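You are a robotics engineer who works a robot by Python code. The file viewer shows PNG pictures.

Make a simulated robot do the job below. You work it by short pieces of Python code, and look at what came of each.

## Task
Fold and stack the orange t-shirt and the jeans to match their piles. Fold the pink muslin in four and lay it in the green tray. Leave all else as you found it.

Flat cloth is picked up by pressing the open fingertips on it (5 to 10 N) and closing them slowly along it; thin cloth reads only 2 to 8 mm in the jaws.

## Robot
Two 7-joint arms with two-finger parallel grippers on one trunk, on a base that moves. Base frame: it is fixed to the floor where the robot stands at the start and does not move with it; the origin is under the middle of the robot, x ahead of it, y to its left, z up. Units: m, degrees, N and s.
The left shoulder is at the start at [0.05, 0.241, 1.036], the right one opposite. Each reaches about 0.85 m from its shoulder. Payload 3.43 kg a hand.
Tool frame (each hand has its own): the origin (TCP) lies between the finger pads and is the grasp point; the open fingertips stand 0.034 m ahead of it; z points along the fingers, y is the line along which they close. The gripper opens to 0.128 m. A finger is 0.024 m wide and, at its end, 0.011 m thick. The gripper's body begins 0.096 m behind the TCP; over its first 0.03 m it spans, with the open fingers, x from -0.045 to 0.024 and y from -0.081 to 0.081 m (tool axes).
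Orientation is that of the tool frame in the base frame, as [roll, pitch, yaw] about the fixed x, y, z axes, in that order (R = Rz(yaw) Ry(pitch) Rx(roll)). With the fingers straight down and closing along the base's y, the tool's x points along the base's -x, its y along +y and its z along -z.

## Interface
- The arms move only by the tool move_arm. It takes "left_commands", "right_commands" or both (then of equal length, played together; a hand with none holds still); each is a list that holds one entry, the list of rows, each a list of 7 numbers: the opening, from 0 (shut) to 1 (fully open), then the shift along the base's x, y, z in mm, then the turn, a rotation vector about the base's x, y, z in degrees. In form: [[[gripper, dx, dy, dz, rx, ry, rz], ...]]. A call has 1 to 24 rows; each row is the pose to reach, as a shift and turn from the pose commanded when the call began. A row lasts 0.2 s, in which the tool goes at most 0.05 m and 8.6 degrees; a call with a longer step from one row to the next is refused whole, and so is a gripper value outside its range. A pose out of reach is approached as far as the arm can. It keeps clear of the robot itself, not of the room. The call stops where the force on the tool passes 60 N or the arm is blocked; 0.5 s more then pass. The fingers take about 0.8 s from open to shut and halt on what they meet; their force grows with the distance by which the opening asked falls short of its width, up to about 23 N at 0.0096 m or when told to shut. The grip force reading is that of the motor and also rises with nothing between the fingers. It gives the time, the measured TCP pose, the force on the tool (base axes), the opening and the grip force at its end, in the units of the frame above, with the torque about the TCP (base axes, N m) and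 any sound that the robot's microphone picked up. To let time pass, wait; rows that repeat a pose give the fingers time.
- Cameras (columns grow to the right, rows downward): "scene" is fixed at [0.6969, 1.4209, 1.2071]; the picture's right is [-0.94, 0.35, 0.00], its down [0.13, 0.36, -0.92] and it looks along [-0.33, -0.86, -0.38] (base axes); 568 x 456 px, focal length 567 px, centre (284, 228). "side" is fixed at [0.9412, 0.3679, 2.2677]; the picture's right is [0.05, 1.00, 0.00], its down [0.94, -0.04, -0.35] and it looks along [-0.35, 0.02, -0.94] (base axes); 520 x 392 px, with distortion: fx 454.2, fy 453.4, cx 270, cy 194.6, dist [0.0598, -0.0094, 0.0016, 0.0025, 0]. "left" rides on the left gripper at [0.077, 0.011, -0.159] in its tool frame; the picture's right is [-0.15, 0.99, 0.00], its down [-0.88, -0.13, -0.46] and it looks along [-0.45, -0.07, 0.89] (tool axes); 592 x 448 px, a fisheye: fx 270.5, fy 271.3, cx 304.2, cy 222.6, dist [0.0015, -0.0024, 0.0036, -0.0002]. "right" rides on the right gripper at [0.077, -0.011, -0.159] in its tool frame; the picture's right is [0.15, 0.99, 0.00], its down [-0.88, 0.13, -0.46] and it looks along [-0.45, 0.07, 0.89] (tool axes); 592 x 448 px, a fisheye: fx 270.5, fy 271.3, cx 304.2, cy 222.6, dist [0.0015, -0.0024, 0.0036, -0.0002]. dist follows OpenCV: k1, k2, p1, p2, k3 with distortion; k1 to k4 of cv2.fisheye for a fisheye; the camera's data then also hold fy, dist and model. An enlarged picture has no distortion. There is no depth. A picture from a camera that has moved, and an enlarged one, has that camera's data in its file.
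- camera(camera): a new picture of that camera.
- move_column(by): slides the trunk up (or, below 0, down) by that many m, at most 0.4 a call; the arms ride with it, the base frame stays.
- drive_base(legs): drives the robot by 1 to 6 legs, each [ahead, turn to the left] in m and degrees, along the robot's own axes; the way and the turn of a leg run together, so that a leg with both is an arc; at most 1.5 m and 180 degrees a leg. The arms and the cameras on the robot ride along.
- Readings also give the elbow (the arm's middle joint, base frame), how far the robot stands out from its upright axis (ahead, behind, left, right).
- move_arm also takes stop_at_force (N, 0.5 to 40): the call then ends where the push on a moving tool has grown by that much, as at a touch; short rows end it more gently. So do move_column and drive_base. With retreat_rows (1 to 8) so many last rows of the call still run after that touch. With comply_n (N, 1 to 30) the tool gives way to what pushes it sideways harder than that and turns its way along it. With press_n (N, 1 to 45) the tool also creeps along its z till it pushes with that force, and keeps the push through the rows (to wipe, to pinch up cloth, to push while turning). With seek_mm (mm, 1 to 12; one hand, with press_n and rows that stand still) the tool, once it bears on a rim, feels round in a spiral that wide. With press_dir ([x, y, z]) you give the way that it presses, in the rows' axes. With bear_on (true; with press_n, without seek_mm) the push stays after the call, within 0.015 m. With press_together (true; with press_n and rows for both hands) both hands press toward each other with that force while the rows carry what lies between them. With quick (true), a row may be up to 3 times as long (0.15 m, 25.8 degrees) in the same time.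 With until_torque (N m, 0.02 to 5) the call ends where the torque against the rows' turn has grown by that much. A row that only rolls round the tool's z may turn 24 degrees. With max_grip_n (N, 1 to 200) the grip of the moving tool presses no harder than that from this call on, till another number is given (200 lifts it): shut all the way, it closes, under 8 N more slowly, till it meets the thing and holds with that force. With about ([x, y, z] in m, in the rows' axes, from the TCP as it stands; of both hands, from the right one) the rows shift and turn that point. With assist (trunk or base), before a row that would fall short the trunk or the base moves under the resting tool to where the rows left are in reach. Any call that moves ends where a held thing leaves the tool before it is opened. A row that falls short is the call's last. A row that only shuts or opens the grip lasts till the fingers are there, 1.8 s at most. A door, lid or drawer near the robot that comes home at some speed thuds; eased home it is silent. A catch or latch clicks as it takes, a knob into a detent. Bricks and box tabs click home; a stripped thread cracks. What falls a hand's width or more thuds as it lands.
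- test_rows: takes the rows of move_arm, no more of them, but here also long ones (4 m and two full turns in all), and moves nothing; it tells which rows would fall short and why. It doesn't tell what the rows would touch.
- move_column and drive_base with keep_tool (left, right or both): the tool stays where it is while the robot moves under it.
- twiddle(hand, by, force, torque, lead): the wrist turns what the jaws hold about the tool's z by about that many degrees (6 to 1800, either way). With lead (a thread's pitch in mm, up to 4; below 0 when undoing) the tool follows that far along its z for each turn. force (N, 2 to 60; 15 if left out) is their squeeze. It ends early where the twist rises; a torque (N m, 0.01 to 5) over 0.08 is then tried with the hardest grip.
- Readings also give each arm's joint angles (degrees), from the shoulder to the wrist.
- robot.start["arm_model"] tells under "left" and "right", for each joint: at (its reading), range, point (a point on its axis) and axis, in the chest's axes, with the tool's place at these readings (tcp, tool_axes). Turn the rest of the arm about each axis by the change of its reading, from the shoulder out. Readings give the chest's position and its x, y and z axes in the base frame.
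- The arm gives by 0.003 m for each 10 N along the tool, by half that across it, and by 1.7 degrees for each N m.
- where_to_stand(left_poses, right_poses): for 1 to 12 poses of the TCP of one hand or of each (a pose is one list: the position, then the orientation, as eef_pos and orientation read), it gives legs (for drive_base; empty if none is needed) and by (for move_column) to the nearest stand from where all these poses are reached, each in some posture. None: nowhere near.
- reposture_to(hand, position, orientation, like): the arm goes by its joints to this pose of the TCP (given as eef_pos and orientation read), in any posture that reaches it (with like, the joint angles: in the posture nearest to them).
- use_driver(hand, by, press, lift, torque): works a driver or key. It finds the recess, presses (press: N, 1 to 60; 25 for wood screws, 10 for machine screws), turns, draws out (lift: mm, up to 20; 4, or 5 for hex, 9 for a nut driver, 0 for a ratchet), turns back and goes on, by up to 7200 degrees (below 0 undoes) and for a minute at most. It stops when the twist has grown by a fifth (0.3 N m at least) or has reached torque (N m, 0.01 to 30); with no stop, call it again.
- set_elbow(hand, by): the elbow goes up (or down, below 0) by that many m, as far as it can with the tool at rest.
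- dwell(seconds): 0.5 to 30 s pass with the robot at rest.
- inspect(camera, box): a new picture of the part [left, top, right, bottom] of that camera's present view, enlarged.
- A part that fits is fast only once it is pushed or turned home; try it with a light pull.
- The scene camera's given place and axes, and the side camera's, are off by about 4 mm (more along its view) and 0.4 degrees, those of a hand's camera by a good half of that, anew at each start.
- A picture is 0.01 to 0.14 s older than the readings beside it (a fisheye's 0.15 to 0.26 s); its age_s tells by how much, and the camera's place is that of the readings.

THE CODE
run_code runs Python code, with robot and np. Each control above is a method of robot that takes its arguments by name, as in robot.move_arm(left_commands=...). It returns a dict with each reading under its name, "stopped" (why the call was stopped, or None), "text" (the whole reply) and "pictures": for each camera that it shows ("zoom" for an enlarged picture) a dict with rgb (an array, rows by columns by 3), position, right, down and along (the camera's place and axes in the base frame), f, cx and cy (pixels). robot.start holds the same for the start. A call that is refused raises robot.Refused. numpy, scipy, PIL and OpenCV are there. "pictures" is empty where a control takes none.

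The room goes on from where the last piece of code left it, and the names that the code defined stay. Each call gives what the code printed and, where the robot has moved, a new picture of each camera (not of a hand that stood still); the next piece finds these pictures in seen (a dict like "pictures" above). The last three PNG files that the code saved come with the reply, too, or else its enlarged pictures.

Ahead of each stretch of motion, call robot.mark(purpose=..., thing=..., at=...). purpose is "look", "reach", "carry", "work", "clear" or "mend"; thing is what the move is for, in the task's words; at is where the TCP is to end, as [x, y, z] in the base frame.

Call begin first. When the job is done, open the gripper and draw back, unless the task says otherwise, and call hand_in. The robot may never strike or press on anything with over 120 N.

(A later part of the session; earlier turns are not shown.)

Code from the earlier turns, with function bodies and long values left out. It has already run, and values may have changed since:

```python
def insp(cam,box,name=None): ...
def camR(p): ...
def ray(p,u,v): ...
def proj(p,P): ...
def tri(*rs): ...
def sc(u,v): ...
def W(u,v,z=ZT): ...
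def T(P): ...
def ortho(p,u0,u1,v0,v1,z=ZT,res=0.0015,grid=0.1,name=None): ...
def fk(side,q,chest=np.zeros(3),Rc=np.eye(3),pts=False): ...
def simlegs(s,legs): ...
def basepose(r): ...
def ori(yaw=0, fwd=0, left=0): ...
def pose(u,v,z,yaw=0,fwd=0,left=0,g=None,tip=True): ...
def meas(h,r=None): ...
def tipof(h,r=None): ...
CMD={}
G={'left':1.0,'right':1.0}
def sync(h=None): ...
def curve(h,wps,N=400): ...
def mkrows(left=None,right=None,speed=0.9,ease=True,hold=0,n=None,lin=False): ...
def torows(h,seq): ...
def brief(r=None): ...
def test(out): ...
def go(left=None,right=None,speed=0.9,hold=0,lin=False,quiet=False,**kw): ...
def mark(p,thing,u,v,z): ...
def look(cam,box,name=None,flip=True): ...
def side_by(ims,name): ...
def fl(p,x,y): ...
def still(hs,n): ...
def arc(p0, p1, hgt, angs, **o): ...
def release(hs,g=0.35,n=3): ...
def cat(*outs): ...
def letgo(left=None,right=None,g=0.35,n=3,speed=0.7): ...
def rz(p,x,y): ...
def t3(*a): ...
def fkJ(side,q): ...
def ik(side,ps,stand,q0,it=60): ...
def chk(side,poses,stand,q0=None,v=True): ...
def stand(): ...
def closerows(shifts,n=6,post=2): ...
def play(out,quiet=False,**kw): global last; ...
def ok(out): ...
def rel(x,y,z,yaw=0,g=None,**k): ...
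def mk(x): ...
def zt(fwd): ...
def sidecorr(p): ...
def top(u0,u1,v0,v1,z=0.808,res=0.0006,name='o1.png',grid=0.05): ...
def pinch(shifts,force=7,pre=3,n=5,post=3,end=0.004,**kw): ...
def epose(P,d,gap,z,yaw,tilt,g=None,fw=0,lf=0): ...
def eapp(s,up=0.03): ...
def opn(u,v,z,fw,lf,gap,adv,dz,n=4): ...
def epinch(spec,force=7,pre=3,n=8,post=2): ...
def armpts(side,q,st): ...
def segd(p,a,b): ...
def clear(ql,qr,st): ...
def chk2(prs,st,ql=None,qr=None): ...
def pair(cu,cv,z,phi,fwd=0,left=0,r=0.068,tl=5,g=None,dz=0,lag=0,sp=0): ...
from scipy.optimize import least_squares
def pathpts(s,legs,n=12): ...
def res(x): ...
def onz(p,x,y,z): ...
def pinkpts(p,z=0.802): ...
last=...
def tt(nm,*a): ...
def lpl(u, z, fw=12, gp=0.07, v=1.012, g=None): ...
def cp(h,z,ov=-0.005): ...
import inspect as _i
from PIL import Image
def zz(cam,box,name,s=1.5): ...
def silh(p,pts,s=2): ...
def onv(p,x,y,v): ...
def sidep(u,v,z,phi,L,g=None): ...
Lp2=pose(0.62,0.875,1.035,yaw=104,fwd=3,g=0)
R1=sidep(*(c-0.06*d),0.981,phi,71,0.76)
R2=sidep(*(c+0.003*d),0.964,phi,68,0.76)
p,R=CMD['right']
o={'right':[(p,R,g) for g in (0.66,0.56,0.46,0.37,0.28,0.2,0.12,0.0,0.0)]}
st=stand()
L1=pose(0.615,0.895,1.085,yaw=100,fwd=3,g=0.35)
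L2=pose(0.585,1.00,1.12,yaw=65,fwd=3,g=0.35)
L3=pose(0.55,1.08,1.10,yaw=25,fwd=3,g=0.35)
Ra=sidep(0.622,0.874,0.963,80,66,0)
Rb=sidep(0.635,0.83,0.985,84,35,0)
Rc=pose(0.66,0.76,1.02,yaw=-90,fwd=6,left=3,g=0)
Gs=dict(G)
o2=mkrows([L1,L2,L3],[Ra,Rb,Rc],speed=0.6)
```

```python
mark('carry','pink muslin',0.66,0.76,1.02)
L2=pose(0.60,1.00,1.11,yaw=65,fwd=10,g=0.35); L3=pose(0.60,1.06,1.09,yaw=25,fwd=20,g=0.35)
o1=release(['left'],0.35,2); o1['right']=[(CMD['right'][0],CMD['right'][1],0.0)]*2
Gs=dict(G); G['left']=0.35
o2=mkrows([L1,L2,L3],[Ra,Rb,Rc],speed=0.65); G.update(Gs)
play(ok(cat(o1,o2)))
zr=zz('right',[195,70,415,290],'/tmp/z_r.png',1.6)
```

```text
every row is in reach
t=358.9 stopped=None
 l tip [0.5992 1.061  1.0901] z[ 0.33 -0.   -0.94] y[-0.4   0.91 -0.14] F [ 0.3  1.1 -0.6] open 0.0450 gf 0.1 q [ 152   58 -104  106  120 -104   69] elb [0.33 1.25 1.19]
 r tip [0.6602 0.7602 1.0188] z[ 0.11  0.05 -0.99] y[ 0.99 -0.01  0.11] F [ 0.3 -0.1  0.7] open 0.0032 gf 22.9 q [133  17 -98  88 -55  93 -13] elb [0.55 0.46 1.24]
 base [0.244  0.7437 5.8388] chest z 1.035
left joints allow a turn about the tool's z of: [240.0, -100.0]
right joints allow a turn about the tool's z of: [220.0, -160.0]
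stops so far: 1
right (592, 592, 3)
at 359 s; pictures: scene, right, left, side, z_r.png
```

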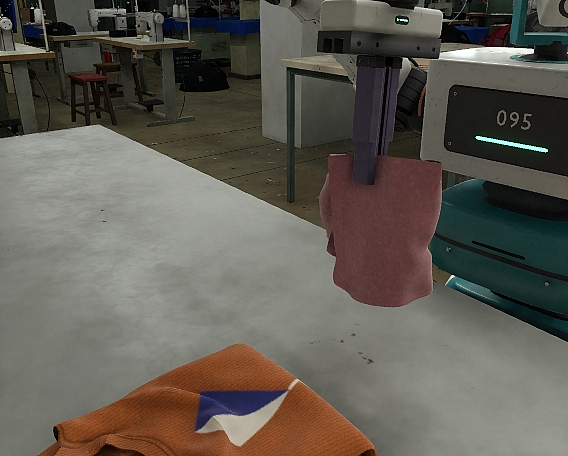

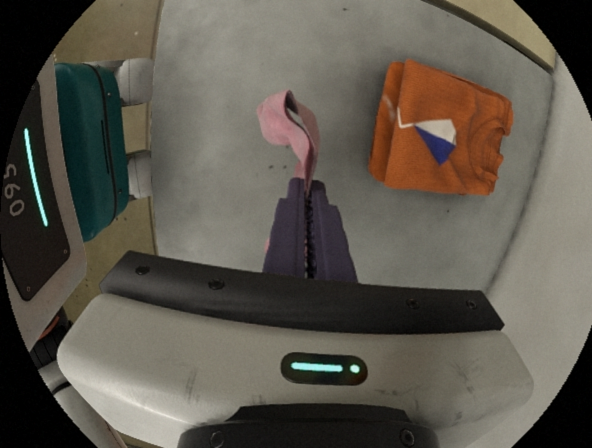

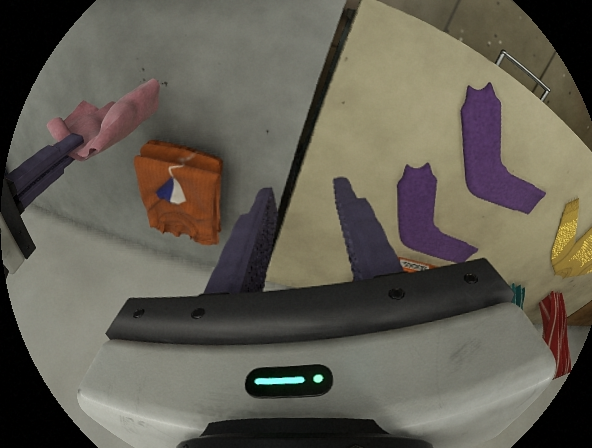

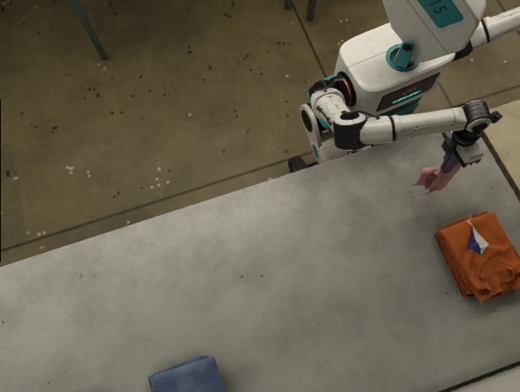

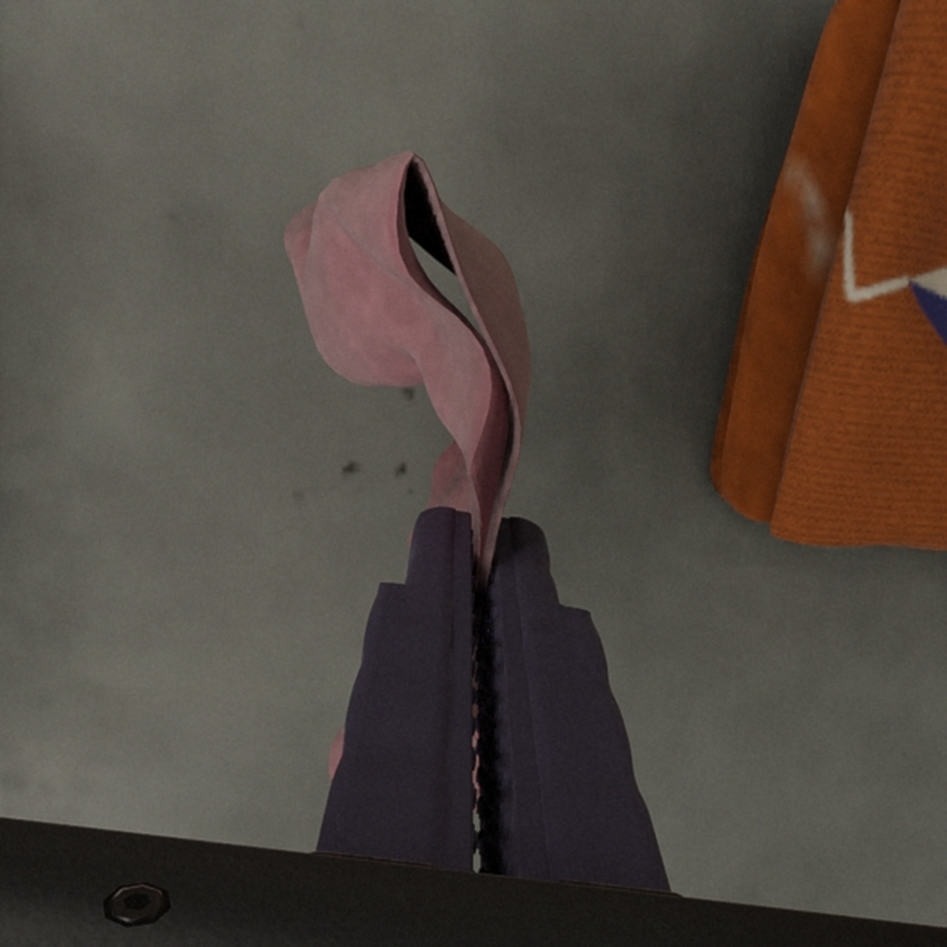

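```python
zs=zz('scene',[290,130,480,320],'/tmp/z_s.png',1.8)
zl=zz('left',[30,50,190,190],'/tmp/z_l.png',1.8)
zo=zz('side',[400,145,480,210],'/tmp/side.png',2)
```

```text
scene (456, 568, 3)
left (592, 592, 3)
side (392, 520, 3)
at 359 s; pictures: z_s.png, z_l.png, side.png
```

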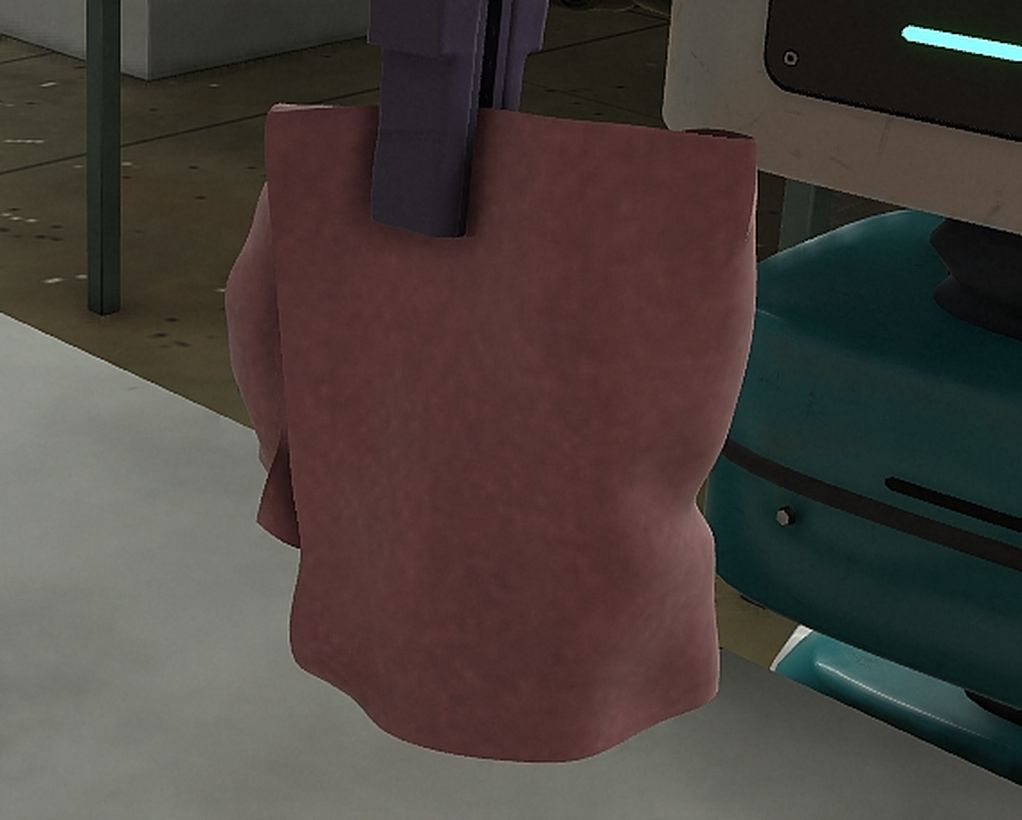

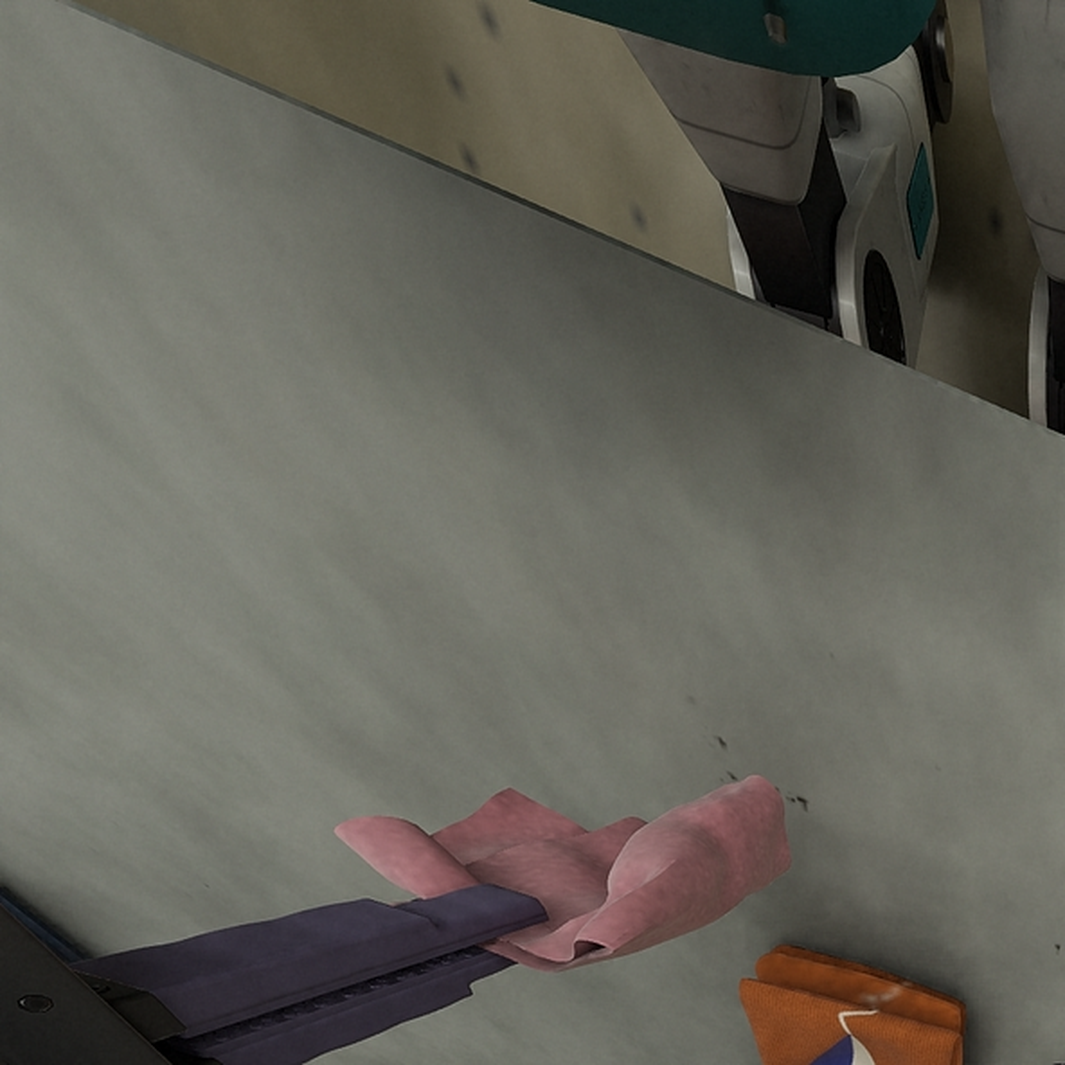

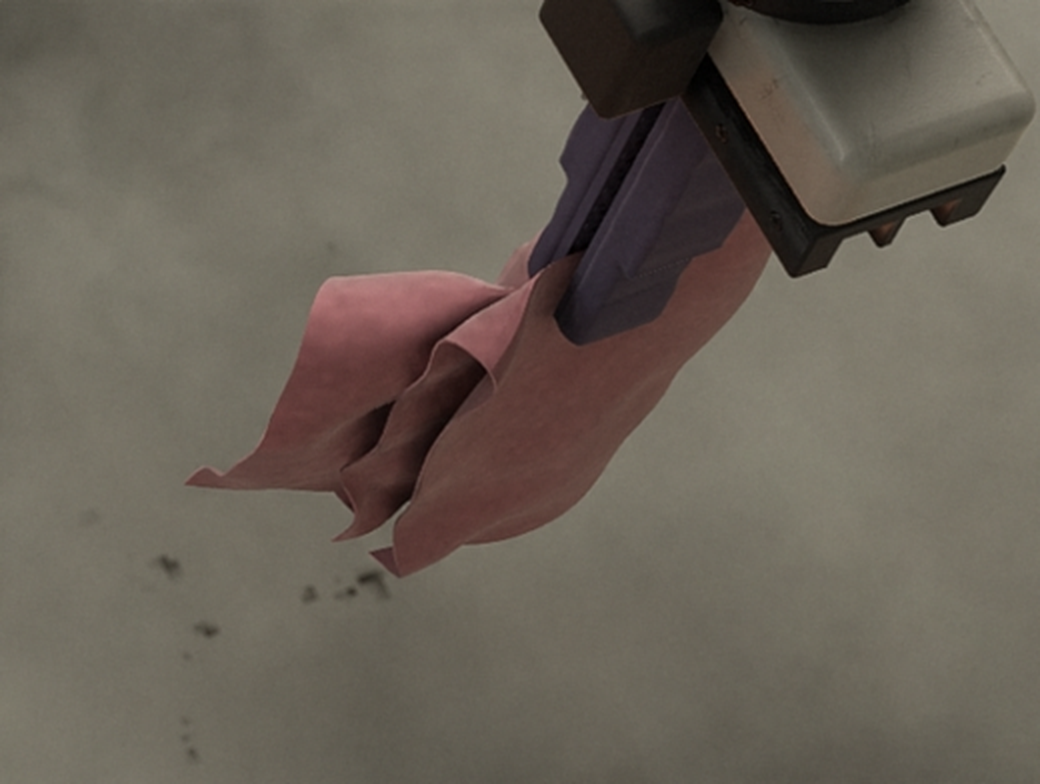

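```python
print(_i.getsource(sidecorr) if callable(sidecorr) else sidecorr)
zo2=sidecorr(zo) if callable(sidecorr) else zo
tt('apex',(zs,757,138,1.8),(zr,412,153,1.6),(zl,608,945,1.8))
tt('finger',(zs,372,220,1.8),(zo2,557,318,2))
tt('Q1 corner',(zs,295,660,1.8),(zo2,400,577,2))
tt('Q? corner',(zs,258,522,1.8),(zo2,333,541,2))
tt('Q? corner b',(zs,258,522,1.8),(zo2,187,484,2))
tt('Q3 corner',(zl,508,790,1.8),(zo2,187,484,2))
tt('Q3 corner b',(zl,635,818,1.8),(zo2,187,484,2))
tt('Q2 corner b',(zl,635,818,1.8),(zo2,333,541,2))
tt('B end',(zl,337,830,1.8),(zo2,325,282,2))
tt('A end',(zs,275,104,1.8),(zo2,445,343,2))
tt('2nd fold bottom',(zl,790,860,1.8),(zs,718,700,1.8))
tt('2nd fold bottom b',(zl,760,777,1.8),(zr,290,230,1.6))
tt('mid bottom',(zs,480,757,1.8),(zo2,560,518,2))
```

```text
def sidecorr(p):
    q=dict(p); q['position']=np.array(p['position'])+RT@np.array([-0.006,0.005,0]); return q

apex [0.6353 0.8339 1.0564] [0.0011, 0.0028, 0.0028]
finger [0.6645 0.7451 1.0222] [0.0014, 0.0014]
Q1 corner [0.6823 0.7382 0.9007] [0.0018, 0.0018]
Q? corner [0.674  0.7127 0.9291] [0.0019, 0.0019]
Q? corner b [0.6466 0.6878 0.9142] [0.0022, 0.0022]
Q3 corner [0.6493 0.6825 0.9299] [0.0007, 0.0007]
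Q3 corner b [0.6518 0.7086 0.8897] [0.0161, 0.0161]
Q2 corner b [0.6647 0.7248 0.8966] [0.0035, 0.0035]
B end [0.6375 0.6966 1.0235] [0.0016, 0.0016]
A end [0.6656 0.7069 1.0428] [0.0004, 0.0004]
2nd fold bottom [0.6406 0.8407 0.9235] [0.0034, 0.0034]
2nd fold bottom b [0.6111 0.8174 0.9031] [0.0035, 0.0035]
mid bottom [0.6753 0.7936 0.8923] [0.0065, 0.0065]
at 359 s; pictures: none, as the robot has not moved
```

```python
print(last['text'])
I=top(0.0,1.3,-0.9,0.1,0.801,0.0015,'/tmp/top.png',0.1)
```

```text
t: 358.9
left_eef_pos: [0.2581, 1.1852, 1.1221]
left_orientation: [-171.4, 17.6, -136.8]
left_force: [0.0, 1.2, -0.6]
left_wrist_torque: [-0.25, -0.17, -0.22]
left_opening: 0.045
left_gripper_force: 0.1
left_joint angles: [152.4, 58.2, -103.8, 106.3, 119.5, -104.3, 69.3]
left_elbow: [-0.043, 1.292, 1.192]
right_eef_pos: [0.4109, 0.9153, 1.0526]
right_orientation: [173.9, -2.7, 106.5]
right_force: [0.3, 0.0, 0.7]
right_wrist_torque: [-0.1, 0.03, -0.02]
right_opening: 0.0032
right_gripper_force: 22.9
right_joint angles: [132.8, 16.6, -97.8, 87.8, -54.7, 92.7, -13.4]
right_elbow: [0.392, 0.601, 1.239]
left joints allow a turn about the tool's z of: [240.0, -100.0]
right joints allow a turn about the tool's z of: [220.0, -160.0]
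trunk travel left (down, up): [-0.207, 0.194]
robot x, y, heading: [0.0196, 0.7821, 22.7]
stands out: [0.47, 0.28, 0.56, 0.37]
chest position: [0.02, 0.7824, 1.0351]
chest axes: [[0.9236, 0.3833, -0.0001], [-0.3833, 0.9236, 0.0001], [0.0001, 0.0, 1.0]]
stops so far: 1
at 359 s; pictures: top.png
```

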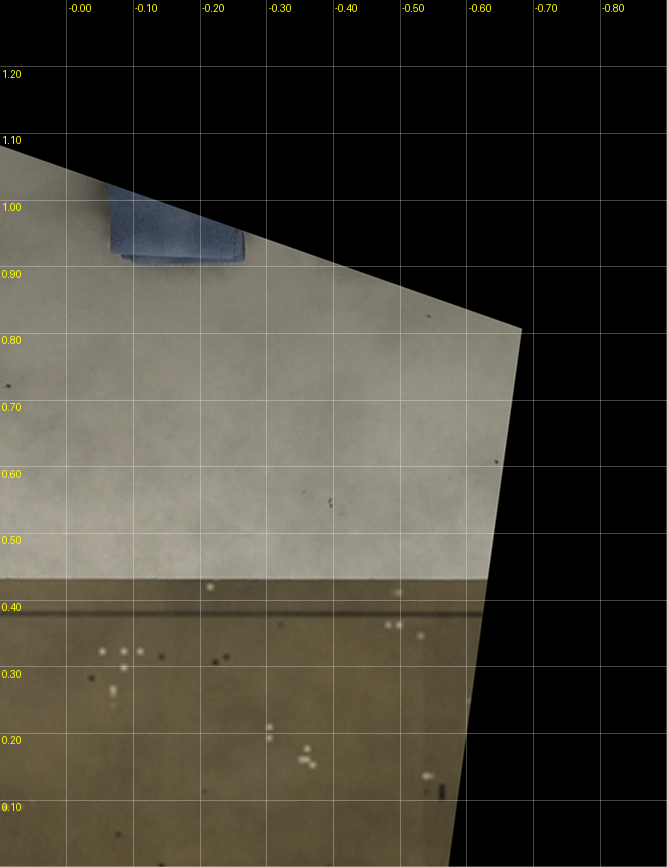

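```python
PL=[pose(0.9,-0.48,1.04,yaw=-85,fwd=20),pose(1.11,-0.54,0.96,yaw=-90,fwd=28),pose(1.075,-0.54,0.88,yaw=-90,fwd=38),pose(1.0,-0.54,0.825,yaw=-90,fwd=48),pose(0.93,-0.54,0.92,yaw=-90,fwd=40)]
for s in [(0.24,-0.33,5,1.035),(0.24,-0.33,15,1.035),(0.24,-0.33,25,1.035),(0.24,-0.28,20,1.035),(0.22,-0.30,20,1.035)]:
    print(s); chk('right',PL,s)
```

```text
(0.24, -0.33, 5, 1.035)
   r [ 124   20 -107   52  -74   90  -61] err 0 margin 25 [ 0.57 -0.63  1.2 ]
   r [ 103    5 -106    4  -75   68  -86] err 65 margin 2 [ 0.61 -0.54  1.1 ]
   r [  96    3 -101    2  -81   59  -86] err 7 margin 0 [ 0.62 -0.54  1.06]
   r [ 91   2 -98   2 -85  57 -85] err 100 margin 0 [ 0.62 -0.53  1.04]
   r [104   1 -96   2 -87  82 -86] err 116 margin 0 [ 0.61 -0.53  1.11]
(0.24, -0.33, 15, 1.035)
   r [ 130   37 -110   67  -77   92  -54] err 0 margin 23 [ 0.59 -0.66  1.2 ]
   r [ 105   15 -107    3  -77   72  -87] err 33 margin 1 [ 0.65 -0.54  1.11]
   r [  97   15 -101    2  -82   65  -88] err 39 margin 0 [ 0.66 -0.53  1.07]
   r [ 92  13 -98   2 -84  63 -88] err 132 margin 0 [ 0.66 -0.52  1.04]
   r [106  13 -97   2 -88  88 -88] err 145 margin 0 [ 0.65 -0.52  1.12]
(0.24, -0.33, 25, 1.035)
   r [ 137   53 -112   79  -81   98  -49] err 0 margin 17 [ 0.62 -0.68  1.18]
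   r [ 109   31 -106   13  -84   76  -85] err 6 margin 11 [ 0.69 -0.55  1.12]
   r [ 107   60 -105   69 -105   61  -51] err 0 margin 42 [ 0.65 -0.69  1.08]
   r [  97   76 -104  102 -133   57  -23] err 0 margin 31 [ 0.6  -0.76  1.04]
   r [ 109   80  -94  111 -115   80  -35] err 0 margin 33 [ 0.58 -0.77  1.06]
(0.24, -0.28, 20, 1.035)
   r [ 135   51 -111   75  -81   96  -56] err 0 margin 19 [ 0.59 -0.65  1.18]
   r [ 108   29 -107   11  -79   73  -89] err 20 margin 9 [ 0.67 -0.52  1.11]
   r [ 105   55 -106   62  -99   58  -59] err 0 margin 41 [ 0.63 -0.65  1.08]
   r [  97   74 -104   97 -129   51  -30] err 0 margin 35 [ 0.57 -0.73  1.04]
   r [ 109   78  -94  106 -112   75  -41] err 0 margin 38 [ 0.55 -0.74  1.06]
(0.22, -0.3, 20, 1.035)
   r [ 132   46 -111   68  -80   95  -57] err 0 margin 20 [ 0.58 -0.65  1.18]
   r [ 105   24 -107    4  -78   72  -91] err 35 margin 2 [ 0.65 -0.52  1.11]
   r [  98   24 -101    2  -81   64  -93] err 37 margin 0 [ 0.66 -0.51  1.07]
   r [ 92  24 -96   2 -80  63 -96] err 130 margin 0 [ 0.66 -0.51  1.04]
   r [107  23 -97   2 -86  88 -95] err 143 margin 0 [ 0.65 -0.51  1.12]
at 359 s; pictures: none, as the robot has not moved
```

```python
PL=[pose(0.9,-0.48,1.04,yaw=-85,fwd=22),pose(1.10,-0.54,0.955,yaw=-90,fwd=38),pose(1.07,-0.54,0.88,yaw=-90,fwd=43),pose(1.0,-0.54,0.825,yaw=-90,fwd=48),pose(0.93,-0.54,0.92,yaw=-90,fwd=40)]
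for s in [(0.25,-0.32,26,1.035),(0.245,-0.33,28,1.035),(0.23,-0.31,24,1.035)]:
    print(s); chk('right',PL,s)
s0=basepose(last); tgt=np.array([0.25,-0.32,27])
def f(x,sg):
    legs=[[x[0],x[1]*100],[x[2],0],[x[3],x[4]*100]]
    e=simlegs(s0,legs)-tgt; P=pathpts(s0,legs)
    return np.r_[e[0]*10,e[1]*10,e[2]/10,(P[11,0]-0.20)*3,(P[23,0]-0.20)*3,0.1*x[0],0.1*x[3]]
for x0 in ([-0.08,-0.96,1.1,0.08,1.17],[-0.08,0.84,-1.1,0.08,-0.63]):
    r=least_squares(f,x0,args=(1,)); x=r.x; legs=[[x[0],x[1]*100],[x[2],0],[x[3],x[4]*100]]
    P=pathpts(s0,legs); print(np.round(legs,3).tolist(),P[[11,23,35]].round(3).tolist(),P[:,0].max(),P[:,1].min(),P[:,1].max())
```

```text
(0.25, -0.32, 26, 1.035)
   r [ 139   58 -111   86  -84   99  -46] err 0 margin 16 [ 0.62 -0.69  1.17]
   r [ 114   56 -105   59 -100   68  -60] err 0 margin 42 [ 0.67 -0.66  1.11]
   r [ 105   69 -103   82 -114   60  -44] err 0 margin 44 [ 0.64 -0.71  1.06]
   r [  95   81 -101  106 -134   57  -24] err 0 margin 30 [ 0.59 -0.76  1.04]
   r [ 107   84  -90  113 -114   81  -36] err 0 margin 31 [ 0.58 -0.77  1.05]
(0.245, -0.33, 28, 1.035)
   r [ 140   59 -112   86  -85  100  -46] err 0 margin 15 [ 0.63 -0.69  1.16]
   r [ 115   58 -105   60 -101   68  -59] err 0 margin 42 [ 0.67 -0.67  1.11]
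   r [ 105   70 -103   82 -115   60  -43] err 0 margin 44 [ 0.64 -0.72  1.06]
   r [  95   83 -101  106 -134   58  -24] err 0 margin 30 [ 0.6  -0.76  1.04]
   r [ 106   86  -89  114 -115   82  -35] err 0 margin 30 [ 0.58 -0.77  1.05]
(0.23, -0.31, 24, 1.035)
   r [ 136   54 -111   79  -84   97  -51] err 0 margin 18 [ 0.6  -0.67  1.17]
   r [ 111   49 -104   47  -95   65  -67] err 0 margin 43 [ 0.65 -0.63  1.11]
   r [ 104   63 -103   73 -111   57  -48] err 0 margin 44 [ 0.63 -0.69  1.07]
   r [  95   76 -101   99 -131   54  -27] err 0 margin 33 [ 0.58 -0.74  1.04]
   r [ 107   80  -92  107 -114   78  -38] err 0 margin 37 [ 0.56 -0.76  1.06]
[[-0.067, -95.838], [1.073, 0.0], [0.07, 117.0]] [[0.2, 0.783, -90.0], [0.2, -0.289, -90.0], [0.25, -0.32, 27.0]] 0.24999016241318192 -0.3237123158305418 0.7832746562861161
[[-0.072, 84.165], [-1.096, 0.0], [0.1, -63.004]] [[0.2, 0.695, 90.004], [0.2, -0.401, 90.004], [0.25, -0.32, 27.0]] 0.2499798147572483 -0.4012200369942265 0.7426834496367278
at 359 s; pictures: none, as the robot has not moved
```

```python
tgt=np.array([0.24,-0.31,25])
x=least_squares(f,[-0.08,-0.96,1.1,0.08,1.17],args=(1,)).x
legs=[[float(x[0]),float(x[1]*100)],[float(x[2]),0.0],[float(x[3]),float(x[4]*100)]]; print(legs)
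mark('carry','pink muslin',0.63,-0.16,1.02)
last=robot.drive_base(legs=legs); sync(); brief()
```

```text
[[-0.06662043043109754, -95.83959013802185], [1.0678556256431726, 0.0], [0.056293254745885445, 115.00083025171071]]
t=373.8 stopped=None
 l tip [0.4688 0.1147 1.0902] z[ 0.32  0.11 -0.94] y[-0.68  0.72 -0.15] F [-0.6  1.9 -1.3] open 0.0450 gf 0.1 q [ 152   58 -104  107  119 -104   70] elb [0.15 0.2  1.19]
 r tip [ 0.6282 -0.1479  1.019 ] z[ 0.09  0.08 -0.99] y[0.94 0.33 0.11] F [ 0.1 -0.3  0.4] open 0.0032 gf 23.1 q [133  17 -98  88 -55  93 -14] elb [ 0.62 -0.47  1.24]
 base [ 0.241  -0.3033 25.4507] chest z 1.035
stops so far: 1
at 374 s; pictures: scene, right, left, side
```

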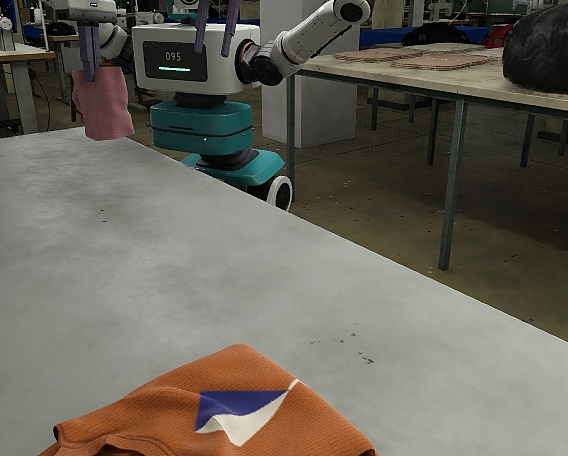

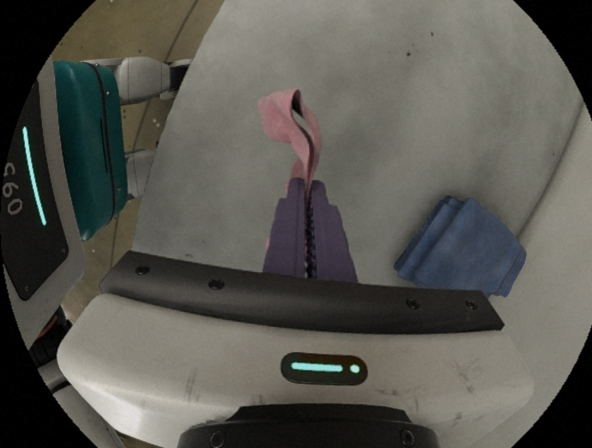

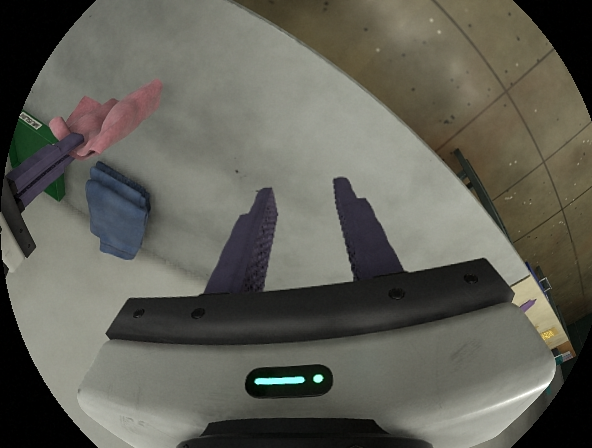

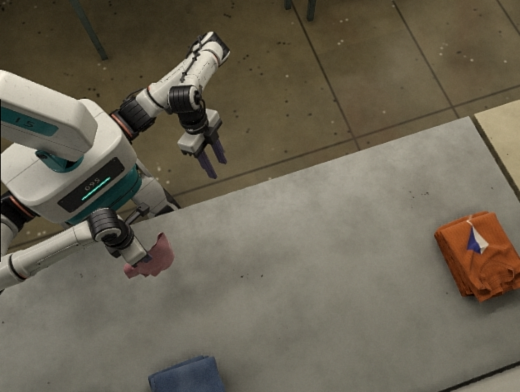

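```python
mark('carry','pink muslin',1.08,-0.54,0.995)
o=ok(mkrows(None,[pose(0.82,-0.42,1.045,yaw=-82,fwd=20,g=0),pose(0.97,-0.525,1.03,yaw=-88,fwd=29,g=0),pose(1.075,-0.54,0.995,yaw=-90,fwd=35,g=0)],speed=0.75))
play(o)
pr=seen_r=robot.camera(camera='right')['pictures']['right']
ortho(pr,0.8,1.3,-0.8,-0.3,0.841,0.0006,0.05,'/tmp/o.png')
zs=zz('scene',[0,30,120,170],'/tmp/z_s.png',1.5)
```

```text
every row is in reach
t=377.9 stopped=None
 l tip [0.4687 0.1151 1.0901] z[ 0.32  0.11 -0.94] y[-0.68  0.72 -0.15] F [ 1.6  0.9 -2. ] open 0.0450 gf 0.0 q [ 152   58 -104  106  119 -104   70] elb [0.15 0.2  1.19]
 r tip [ 1.0752 -0.5395  0.9953] z[ 0.57 -0.   -0.82] y[0.82 0.   0.57] F [ 0.2  0.3 -0.7] open 0.0032 gf 22.4 q [ 122   53 -111   53  -92   73  -66] elb [ 0.65 -0.64  1.13]
 base [ 0.2411 -0.3031 25.4588] chest z 1.034
right joints allow a turn about the tool's z of: [230.0, -100.0]
stops so far: 1
scene (456, 568, 3)
at 378 s; pictures: scene, right, side, o.png, z_s.png
```

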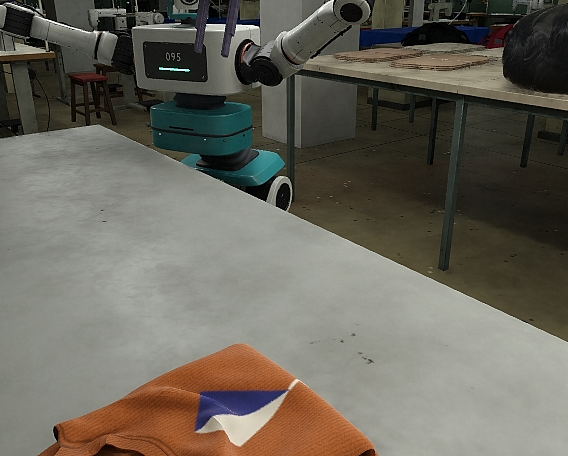

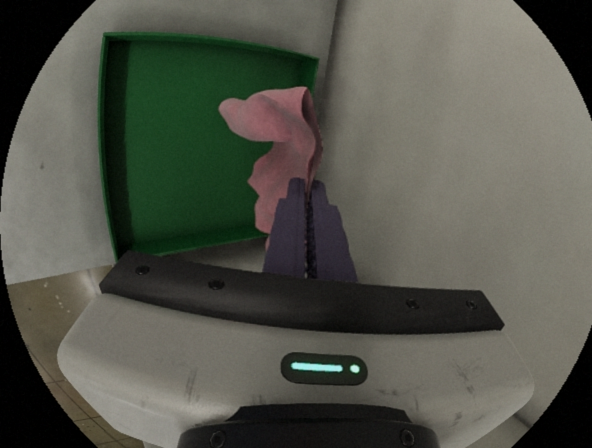

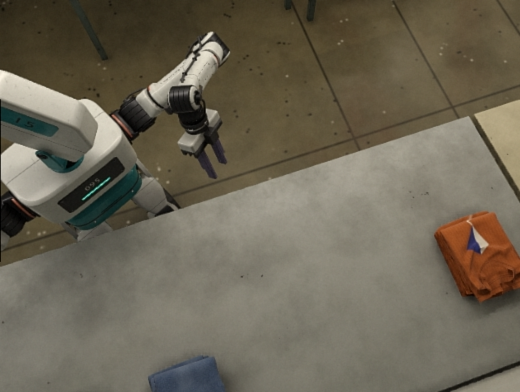

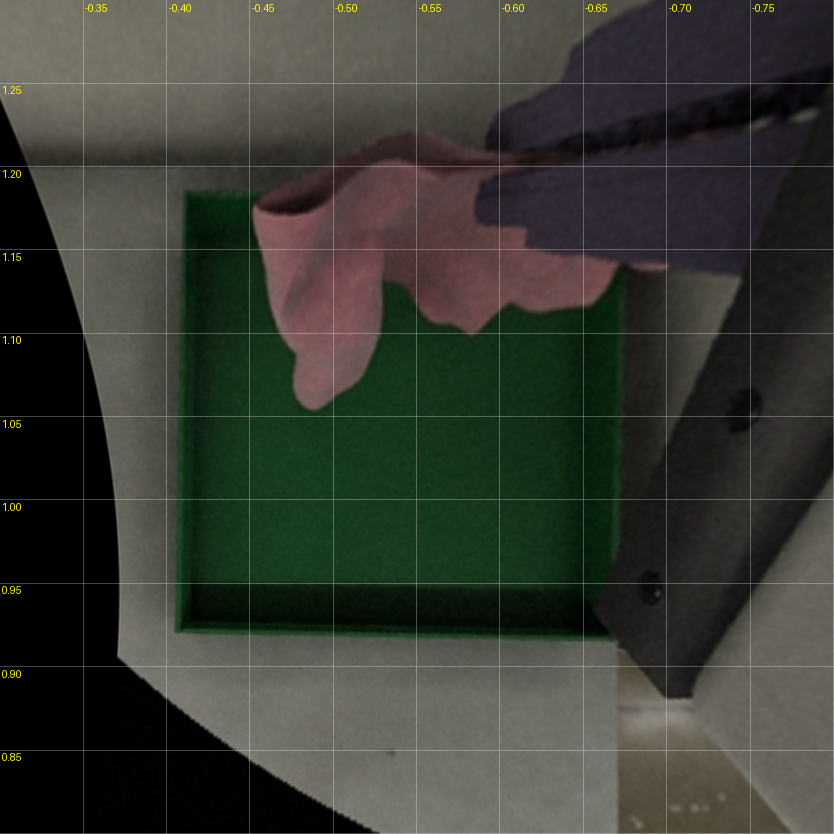

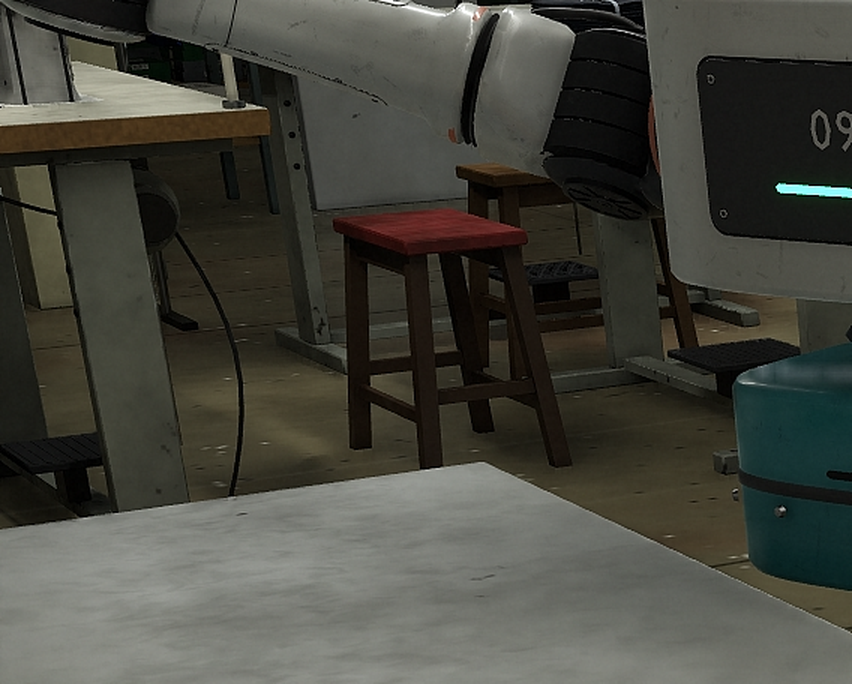

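```python
zr=zz('right',[195,70,365,270],'/tmp/z_r.png',1.6)
pl=robot.camera(camera='left')['pictures']['left']
Image.fromarray(pl['rgb']).resize((1184,896)).save('/tmp/l.png')
zl=zz('left',[0,100,80,190],'/tmp/z_l.png',1.6)
```

```text
right (592, 592, 3)
left (592, 592, 3)
at 379 s; pictures: z_r.png, l.png, z_l.png
```

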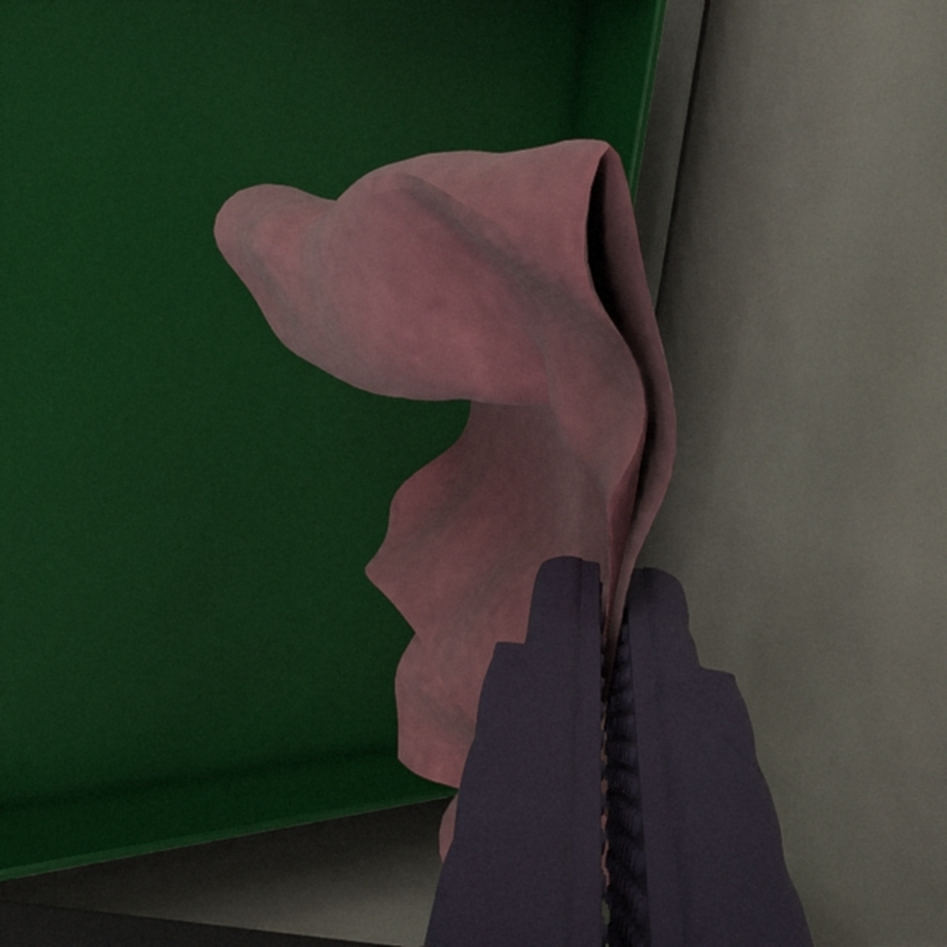

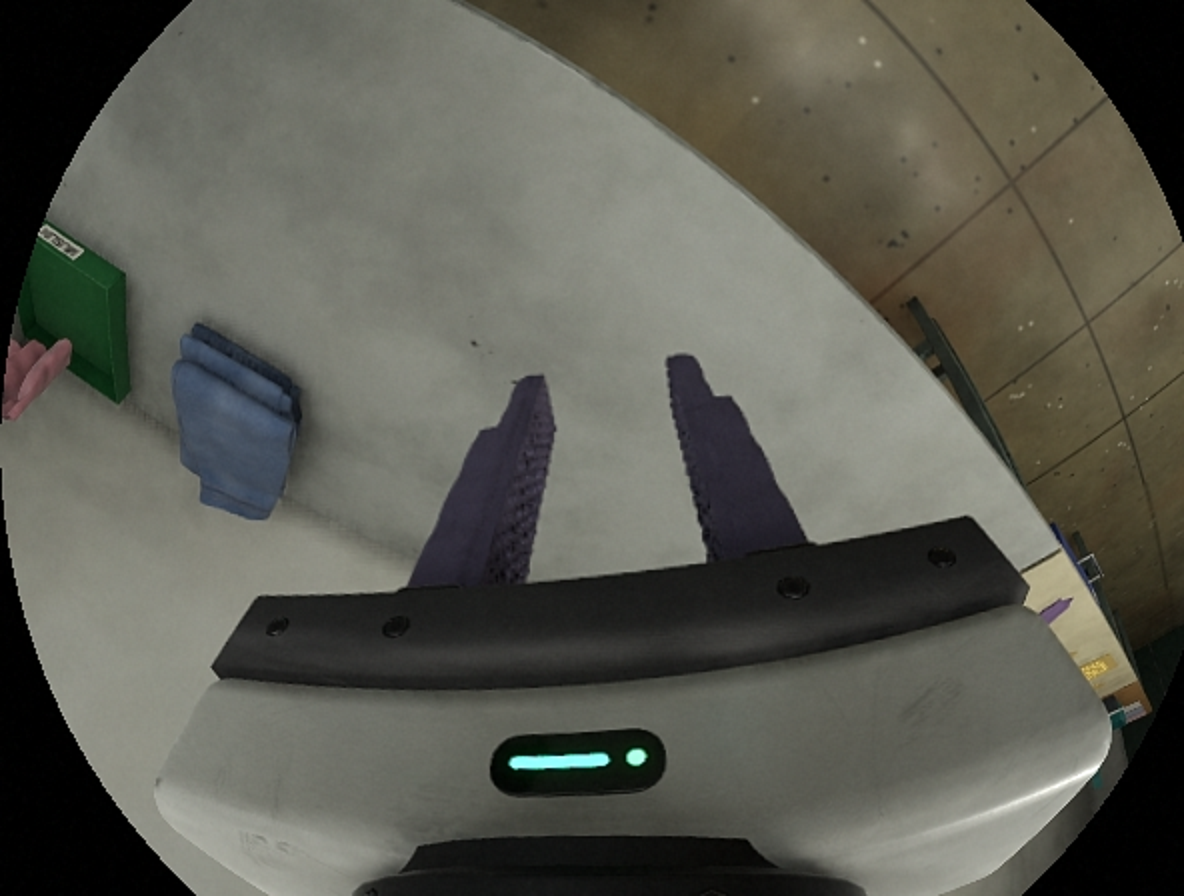

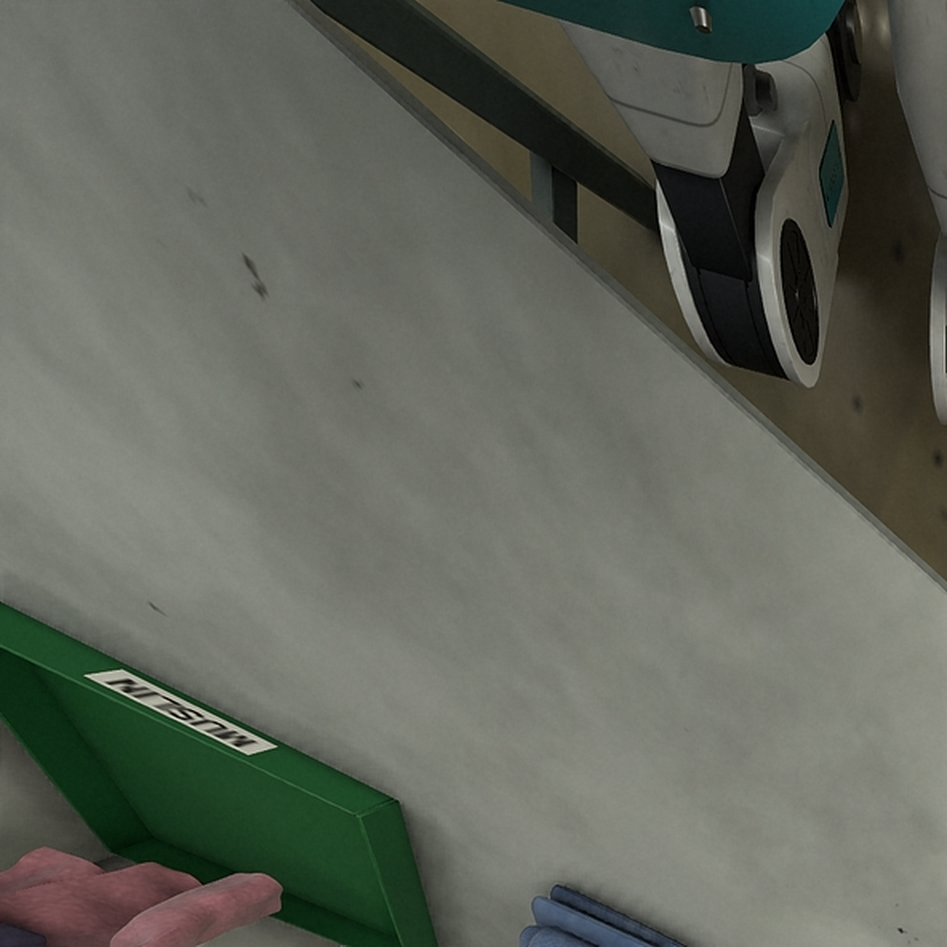

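```python
tt('lobe tip',(zr,225,225,1.6),(zl,272,882,1.6))
tt('Q4 corner',(zr,365,572,1.6),(zl,155,863,1.6))
tt('Q3 corner',(zr,400,760,1.6),(zl,45,848,1.6))
tt('apex',(zr,608,145,1.6),(pl,8,416,2))
tt('tray rim FL',(pr,105,33,1),(zl,360,815,1.6))
```

```text
lobe tip [ 1.0496 -0.485   0.869 ] [0.0024, 0.0024]
Q4 corner [ 1.0815 -0.5681  0.8826] [0.0007, 0.0007]
Q3 corner [ 1.0818 -0.6137  0.9091] [0.0002, 0.0002]
apex [ 1.0371 -0.463   1.0268] [0.0039, 0.0039]
tray rim FL [ 0.9204 -0.4072  0.8375] [0.0013, 0.0013]
at 379 s; pictures: none, as the robot has not moved
```

```python
WP=[pose(1.125,-0.54,0.965,yaw=-90,fwd=39,g=0),pose(1.132,-0.54,0.935,yaw=-90,fwd=41,g=0),pose(1.09,-0.54,0.918,yaw=-90,fwd=42,g=0),
    pose(1.045,-0.54,0.892,yaw=-90,fwd=43,g=0),pose(1.015,-0.54,0.857,yaw=-90,fwd=45,g=0),pose(1.0,-0.54,0.83,yaw=-90,fwd=46,g=0)]
chk('right',WP,stand())
oa=mkrows(None,WP[:3],speed=0.3); print(len(oa['right']),test(oa)['text'])
ob=mkrows(None,WP,speed=0.3); print(len(ob['right']),test(ob)['text'])
```

```text
r [ 111   49 -103   42  -95   65  -71] err 0 margin 40 [ 0.67 -0.61  1.11]
   r [ 106   52  -99   47 -100   61  -67] err 0 margin 45 [ 0.67 -0.62  1.09]
   r [ 106   63  -98   68 -108   62  -55] err 0 margin 49 [ 0.64 -0.67  1.07]
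   r [ 103   72  -96   85 -115   63  -46] err 0 margin 49 [ 0.62 -0.71  1.06]
   r [  97   78  -96   96 -123   60  -37] err 0 margin 41 [ 0.59 -0.73  1.04]
   r [  92   81  -95  101 -128   58  -31] err 0 margin 36 [ 0.58 -0.74  1.03]
every row is in reach
9 every row is in reach
every row is in reach
18 every row is in reach
at 379 s; pictures: scene, side
```

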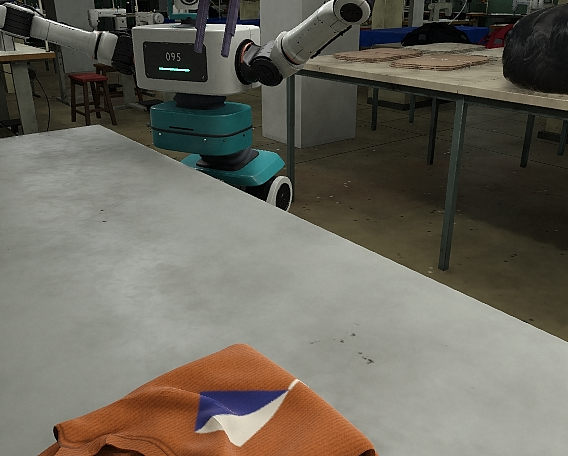

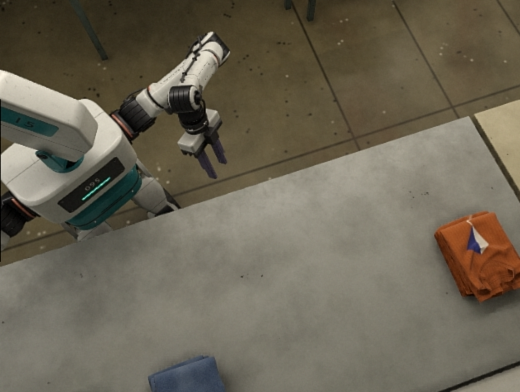

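```python
mark('carry','pink muslin',1.0,-0.54,0.83)
play(ok(mkrows(None,WP[:4],speed=0.28)))
zr=zz('right',[175,50,405,280],'/tmp/z_r.png',1.6)
zl=zz('left',[0,120,70,215],'/tmp/z_l.png',1.6)
```

```text
every row is in reach
t=382.3 stopped=None
 l tip [0.4687 0.115  1.09  ] z[ 0.32  0.11 -0.94] y[-0.68  0.72 -0.15] F [ 0.9  1.3 -1.5] open 0.0450 gf 0.0 q [ 152   58 -104  107  119 -104   70] elb [0.15 0.2  1.19]
 r tip [ 1.0447 -0.5398  0.8915] z[ 0.68 -0.   -0.74] y[ 0.74 -0.    0.68] F [1.3 0.5 0.2] open 0.0032 gf 22.9 q [ 118   70 -117   85 -110   58  -43] elb [ 0.61 -0.71  1.08]
 base [ 0.2412 -0.3031 25.4588] chest z 1.035
right joints allow a turn about the tool's z of: [220.0, -130.0]
stops so far: 1
right (592, 592, 3)
left (592, 592, 3)
at 382 s; pictures: scene, right, side, z_r.png, z_l.png
```

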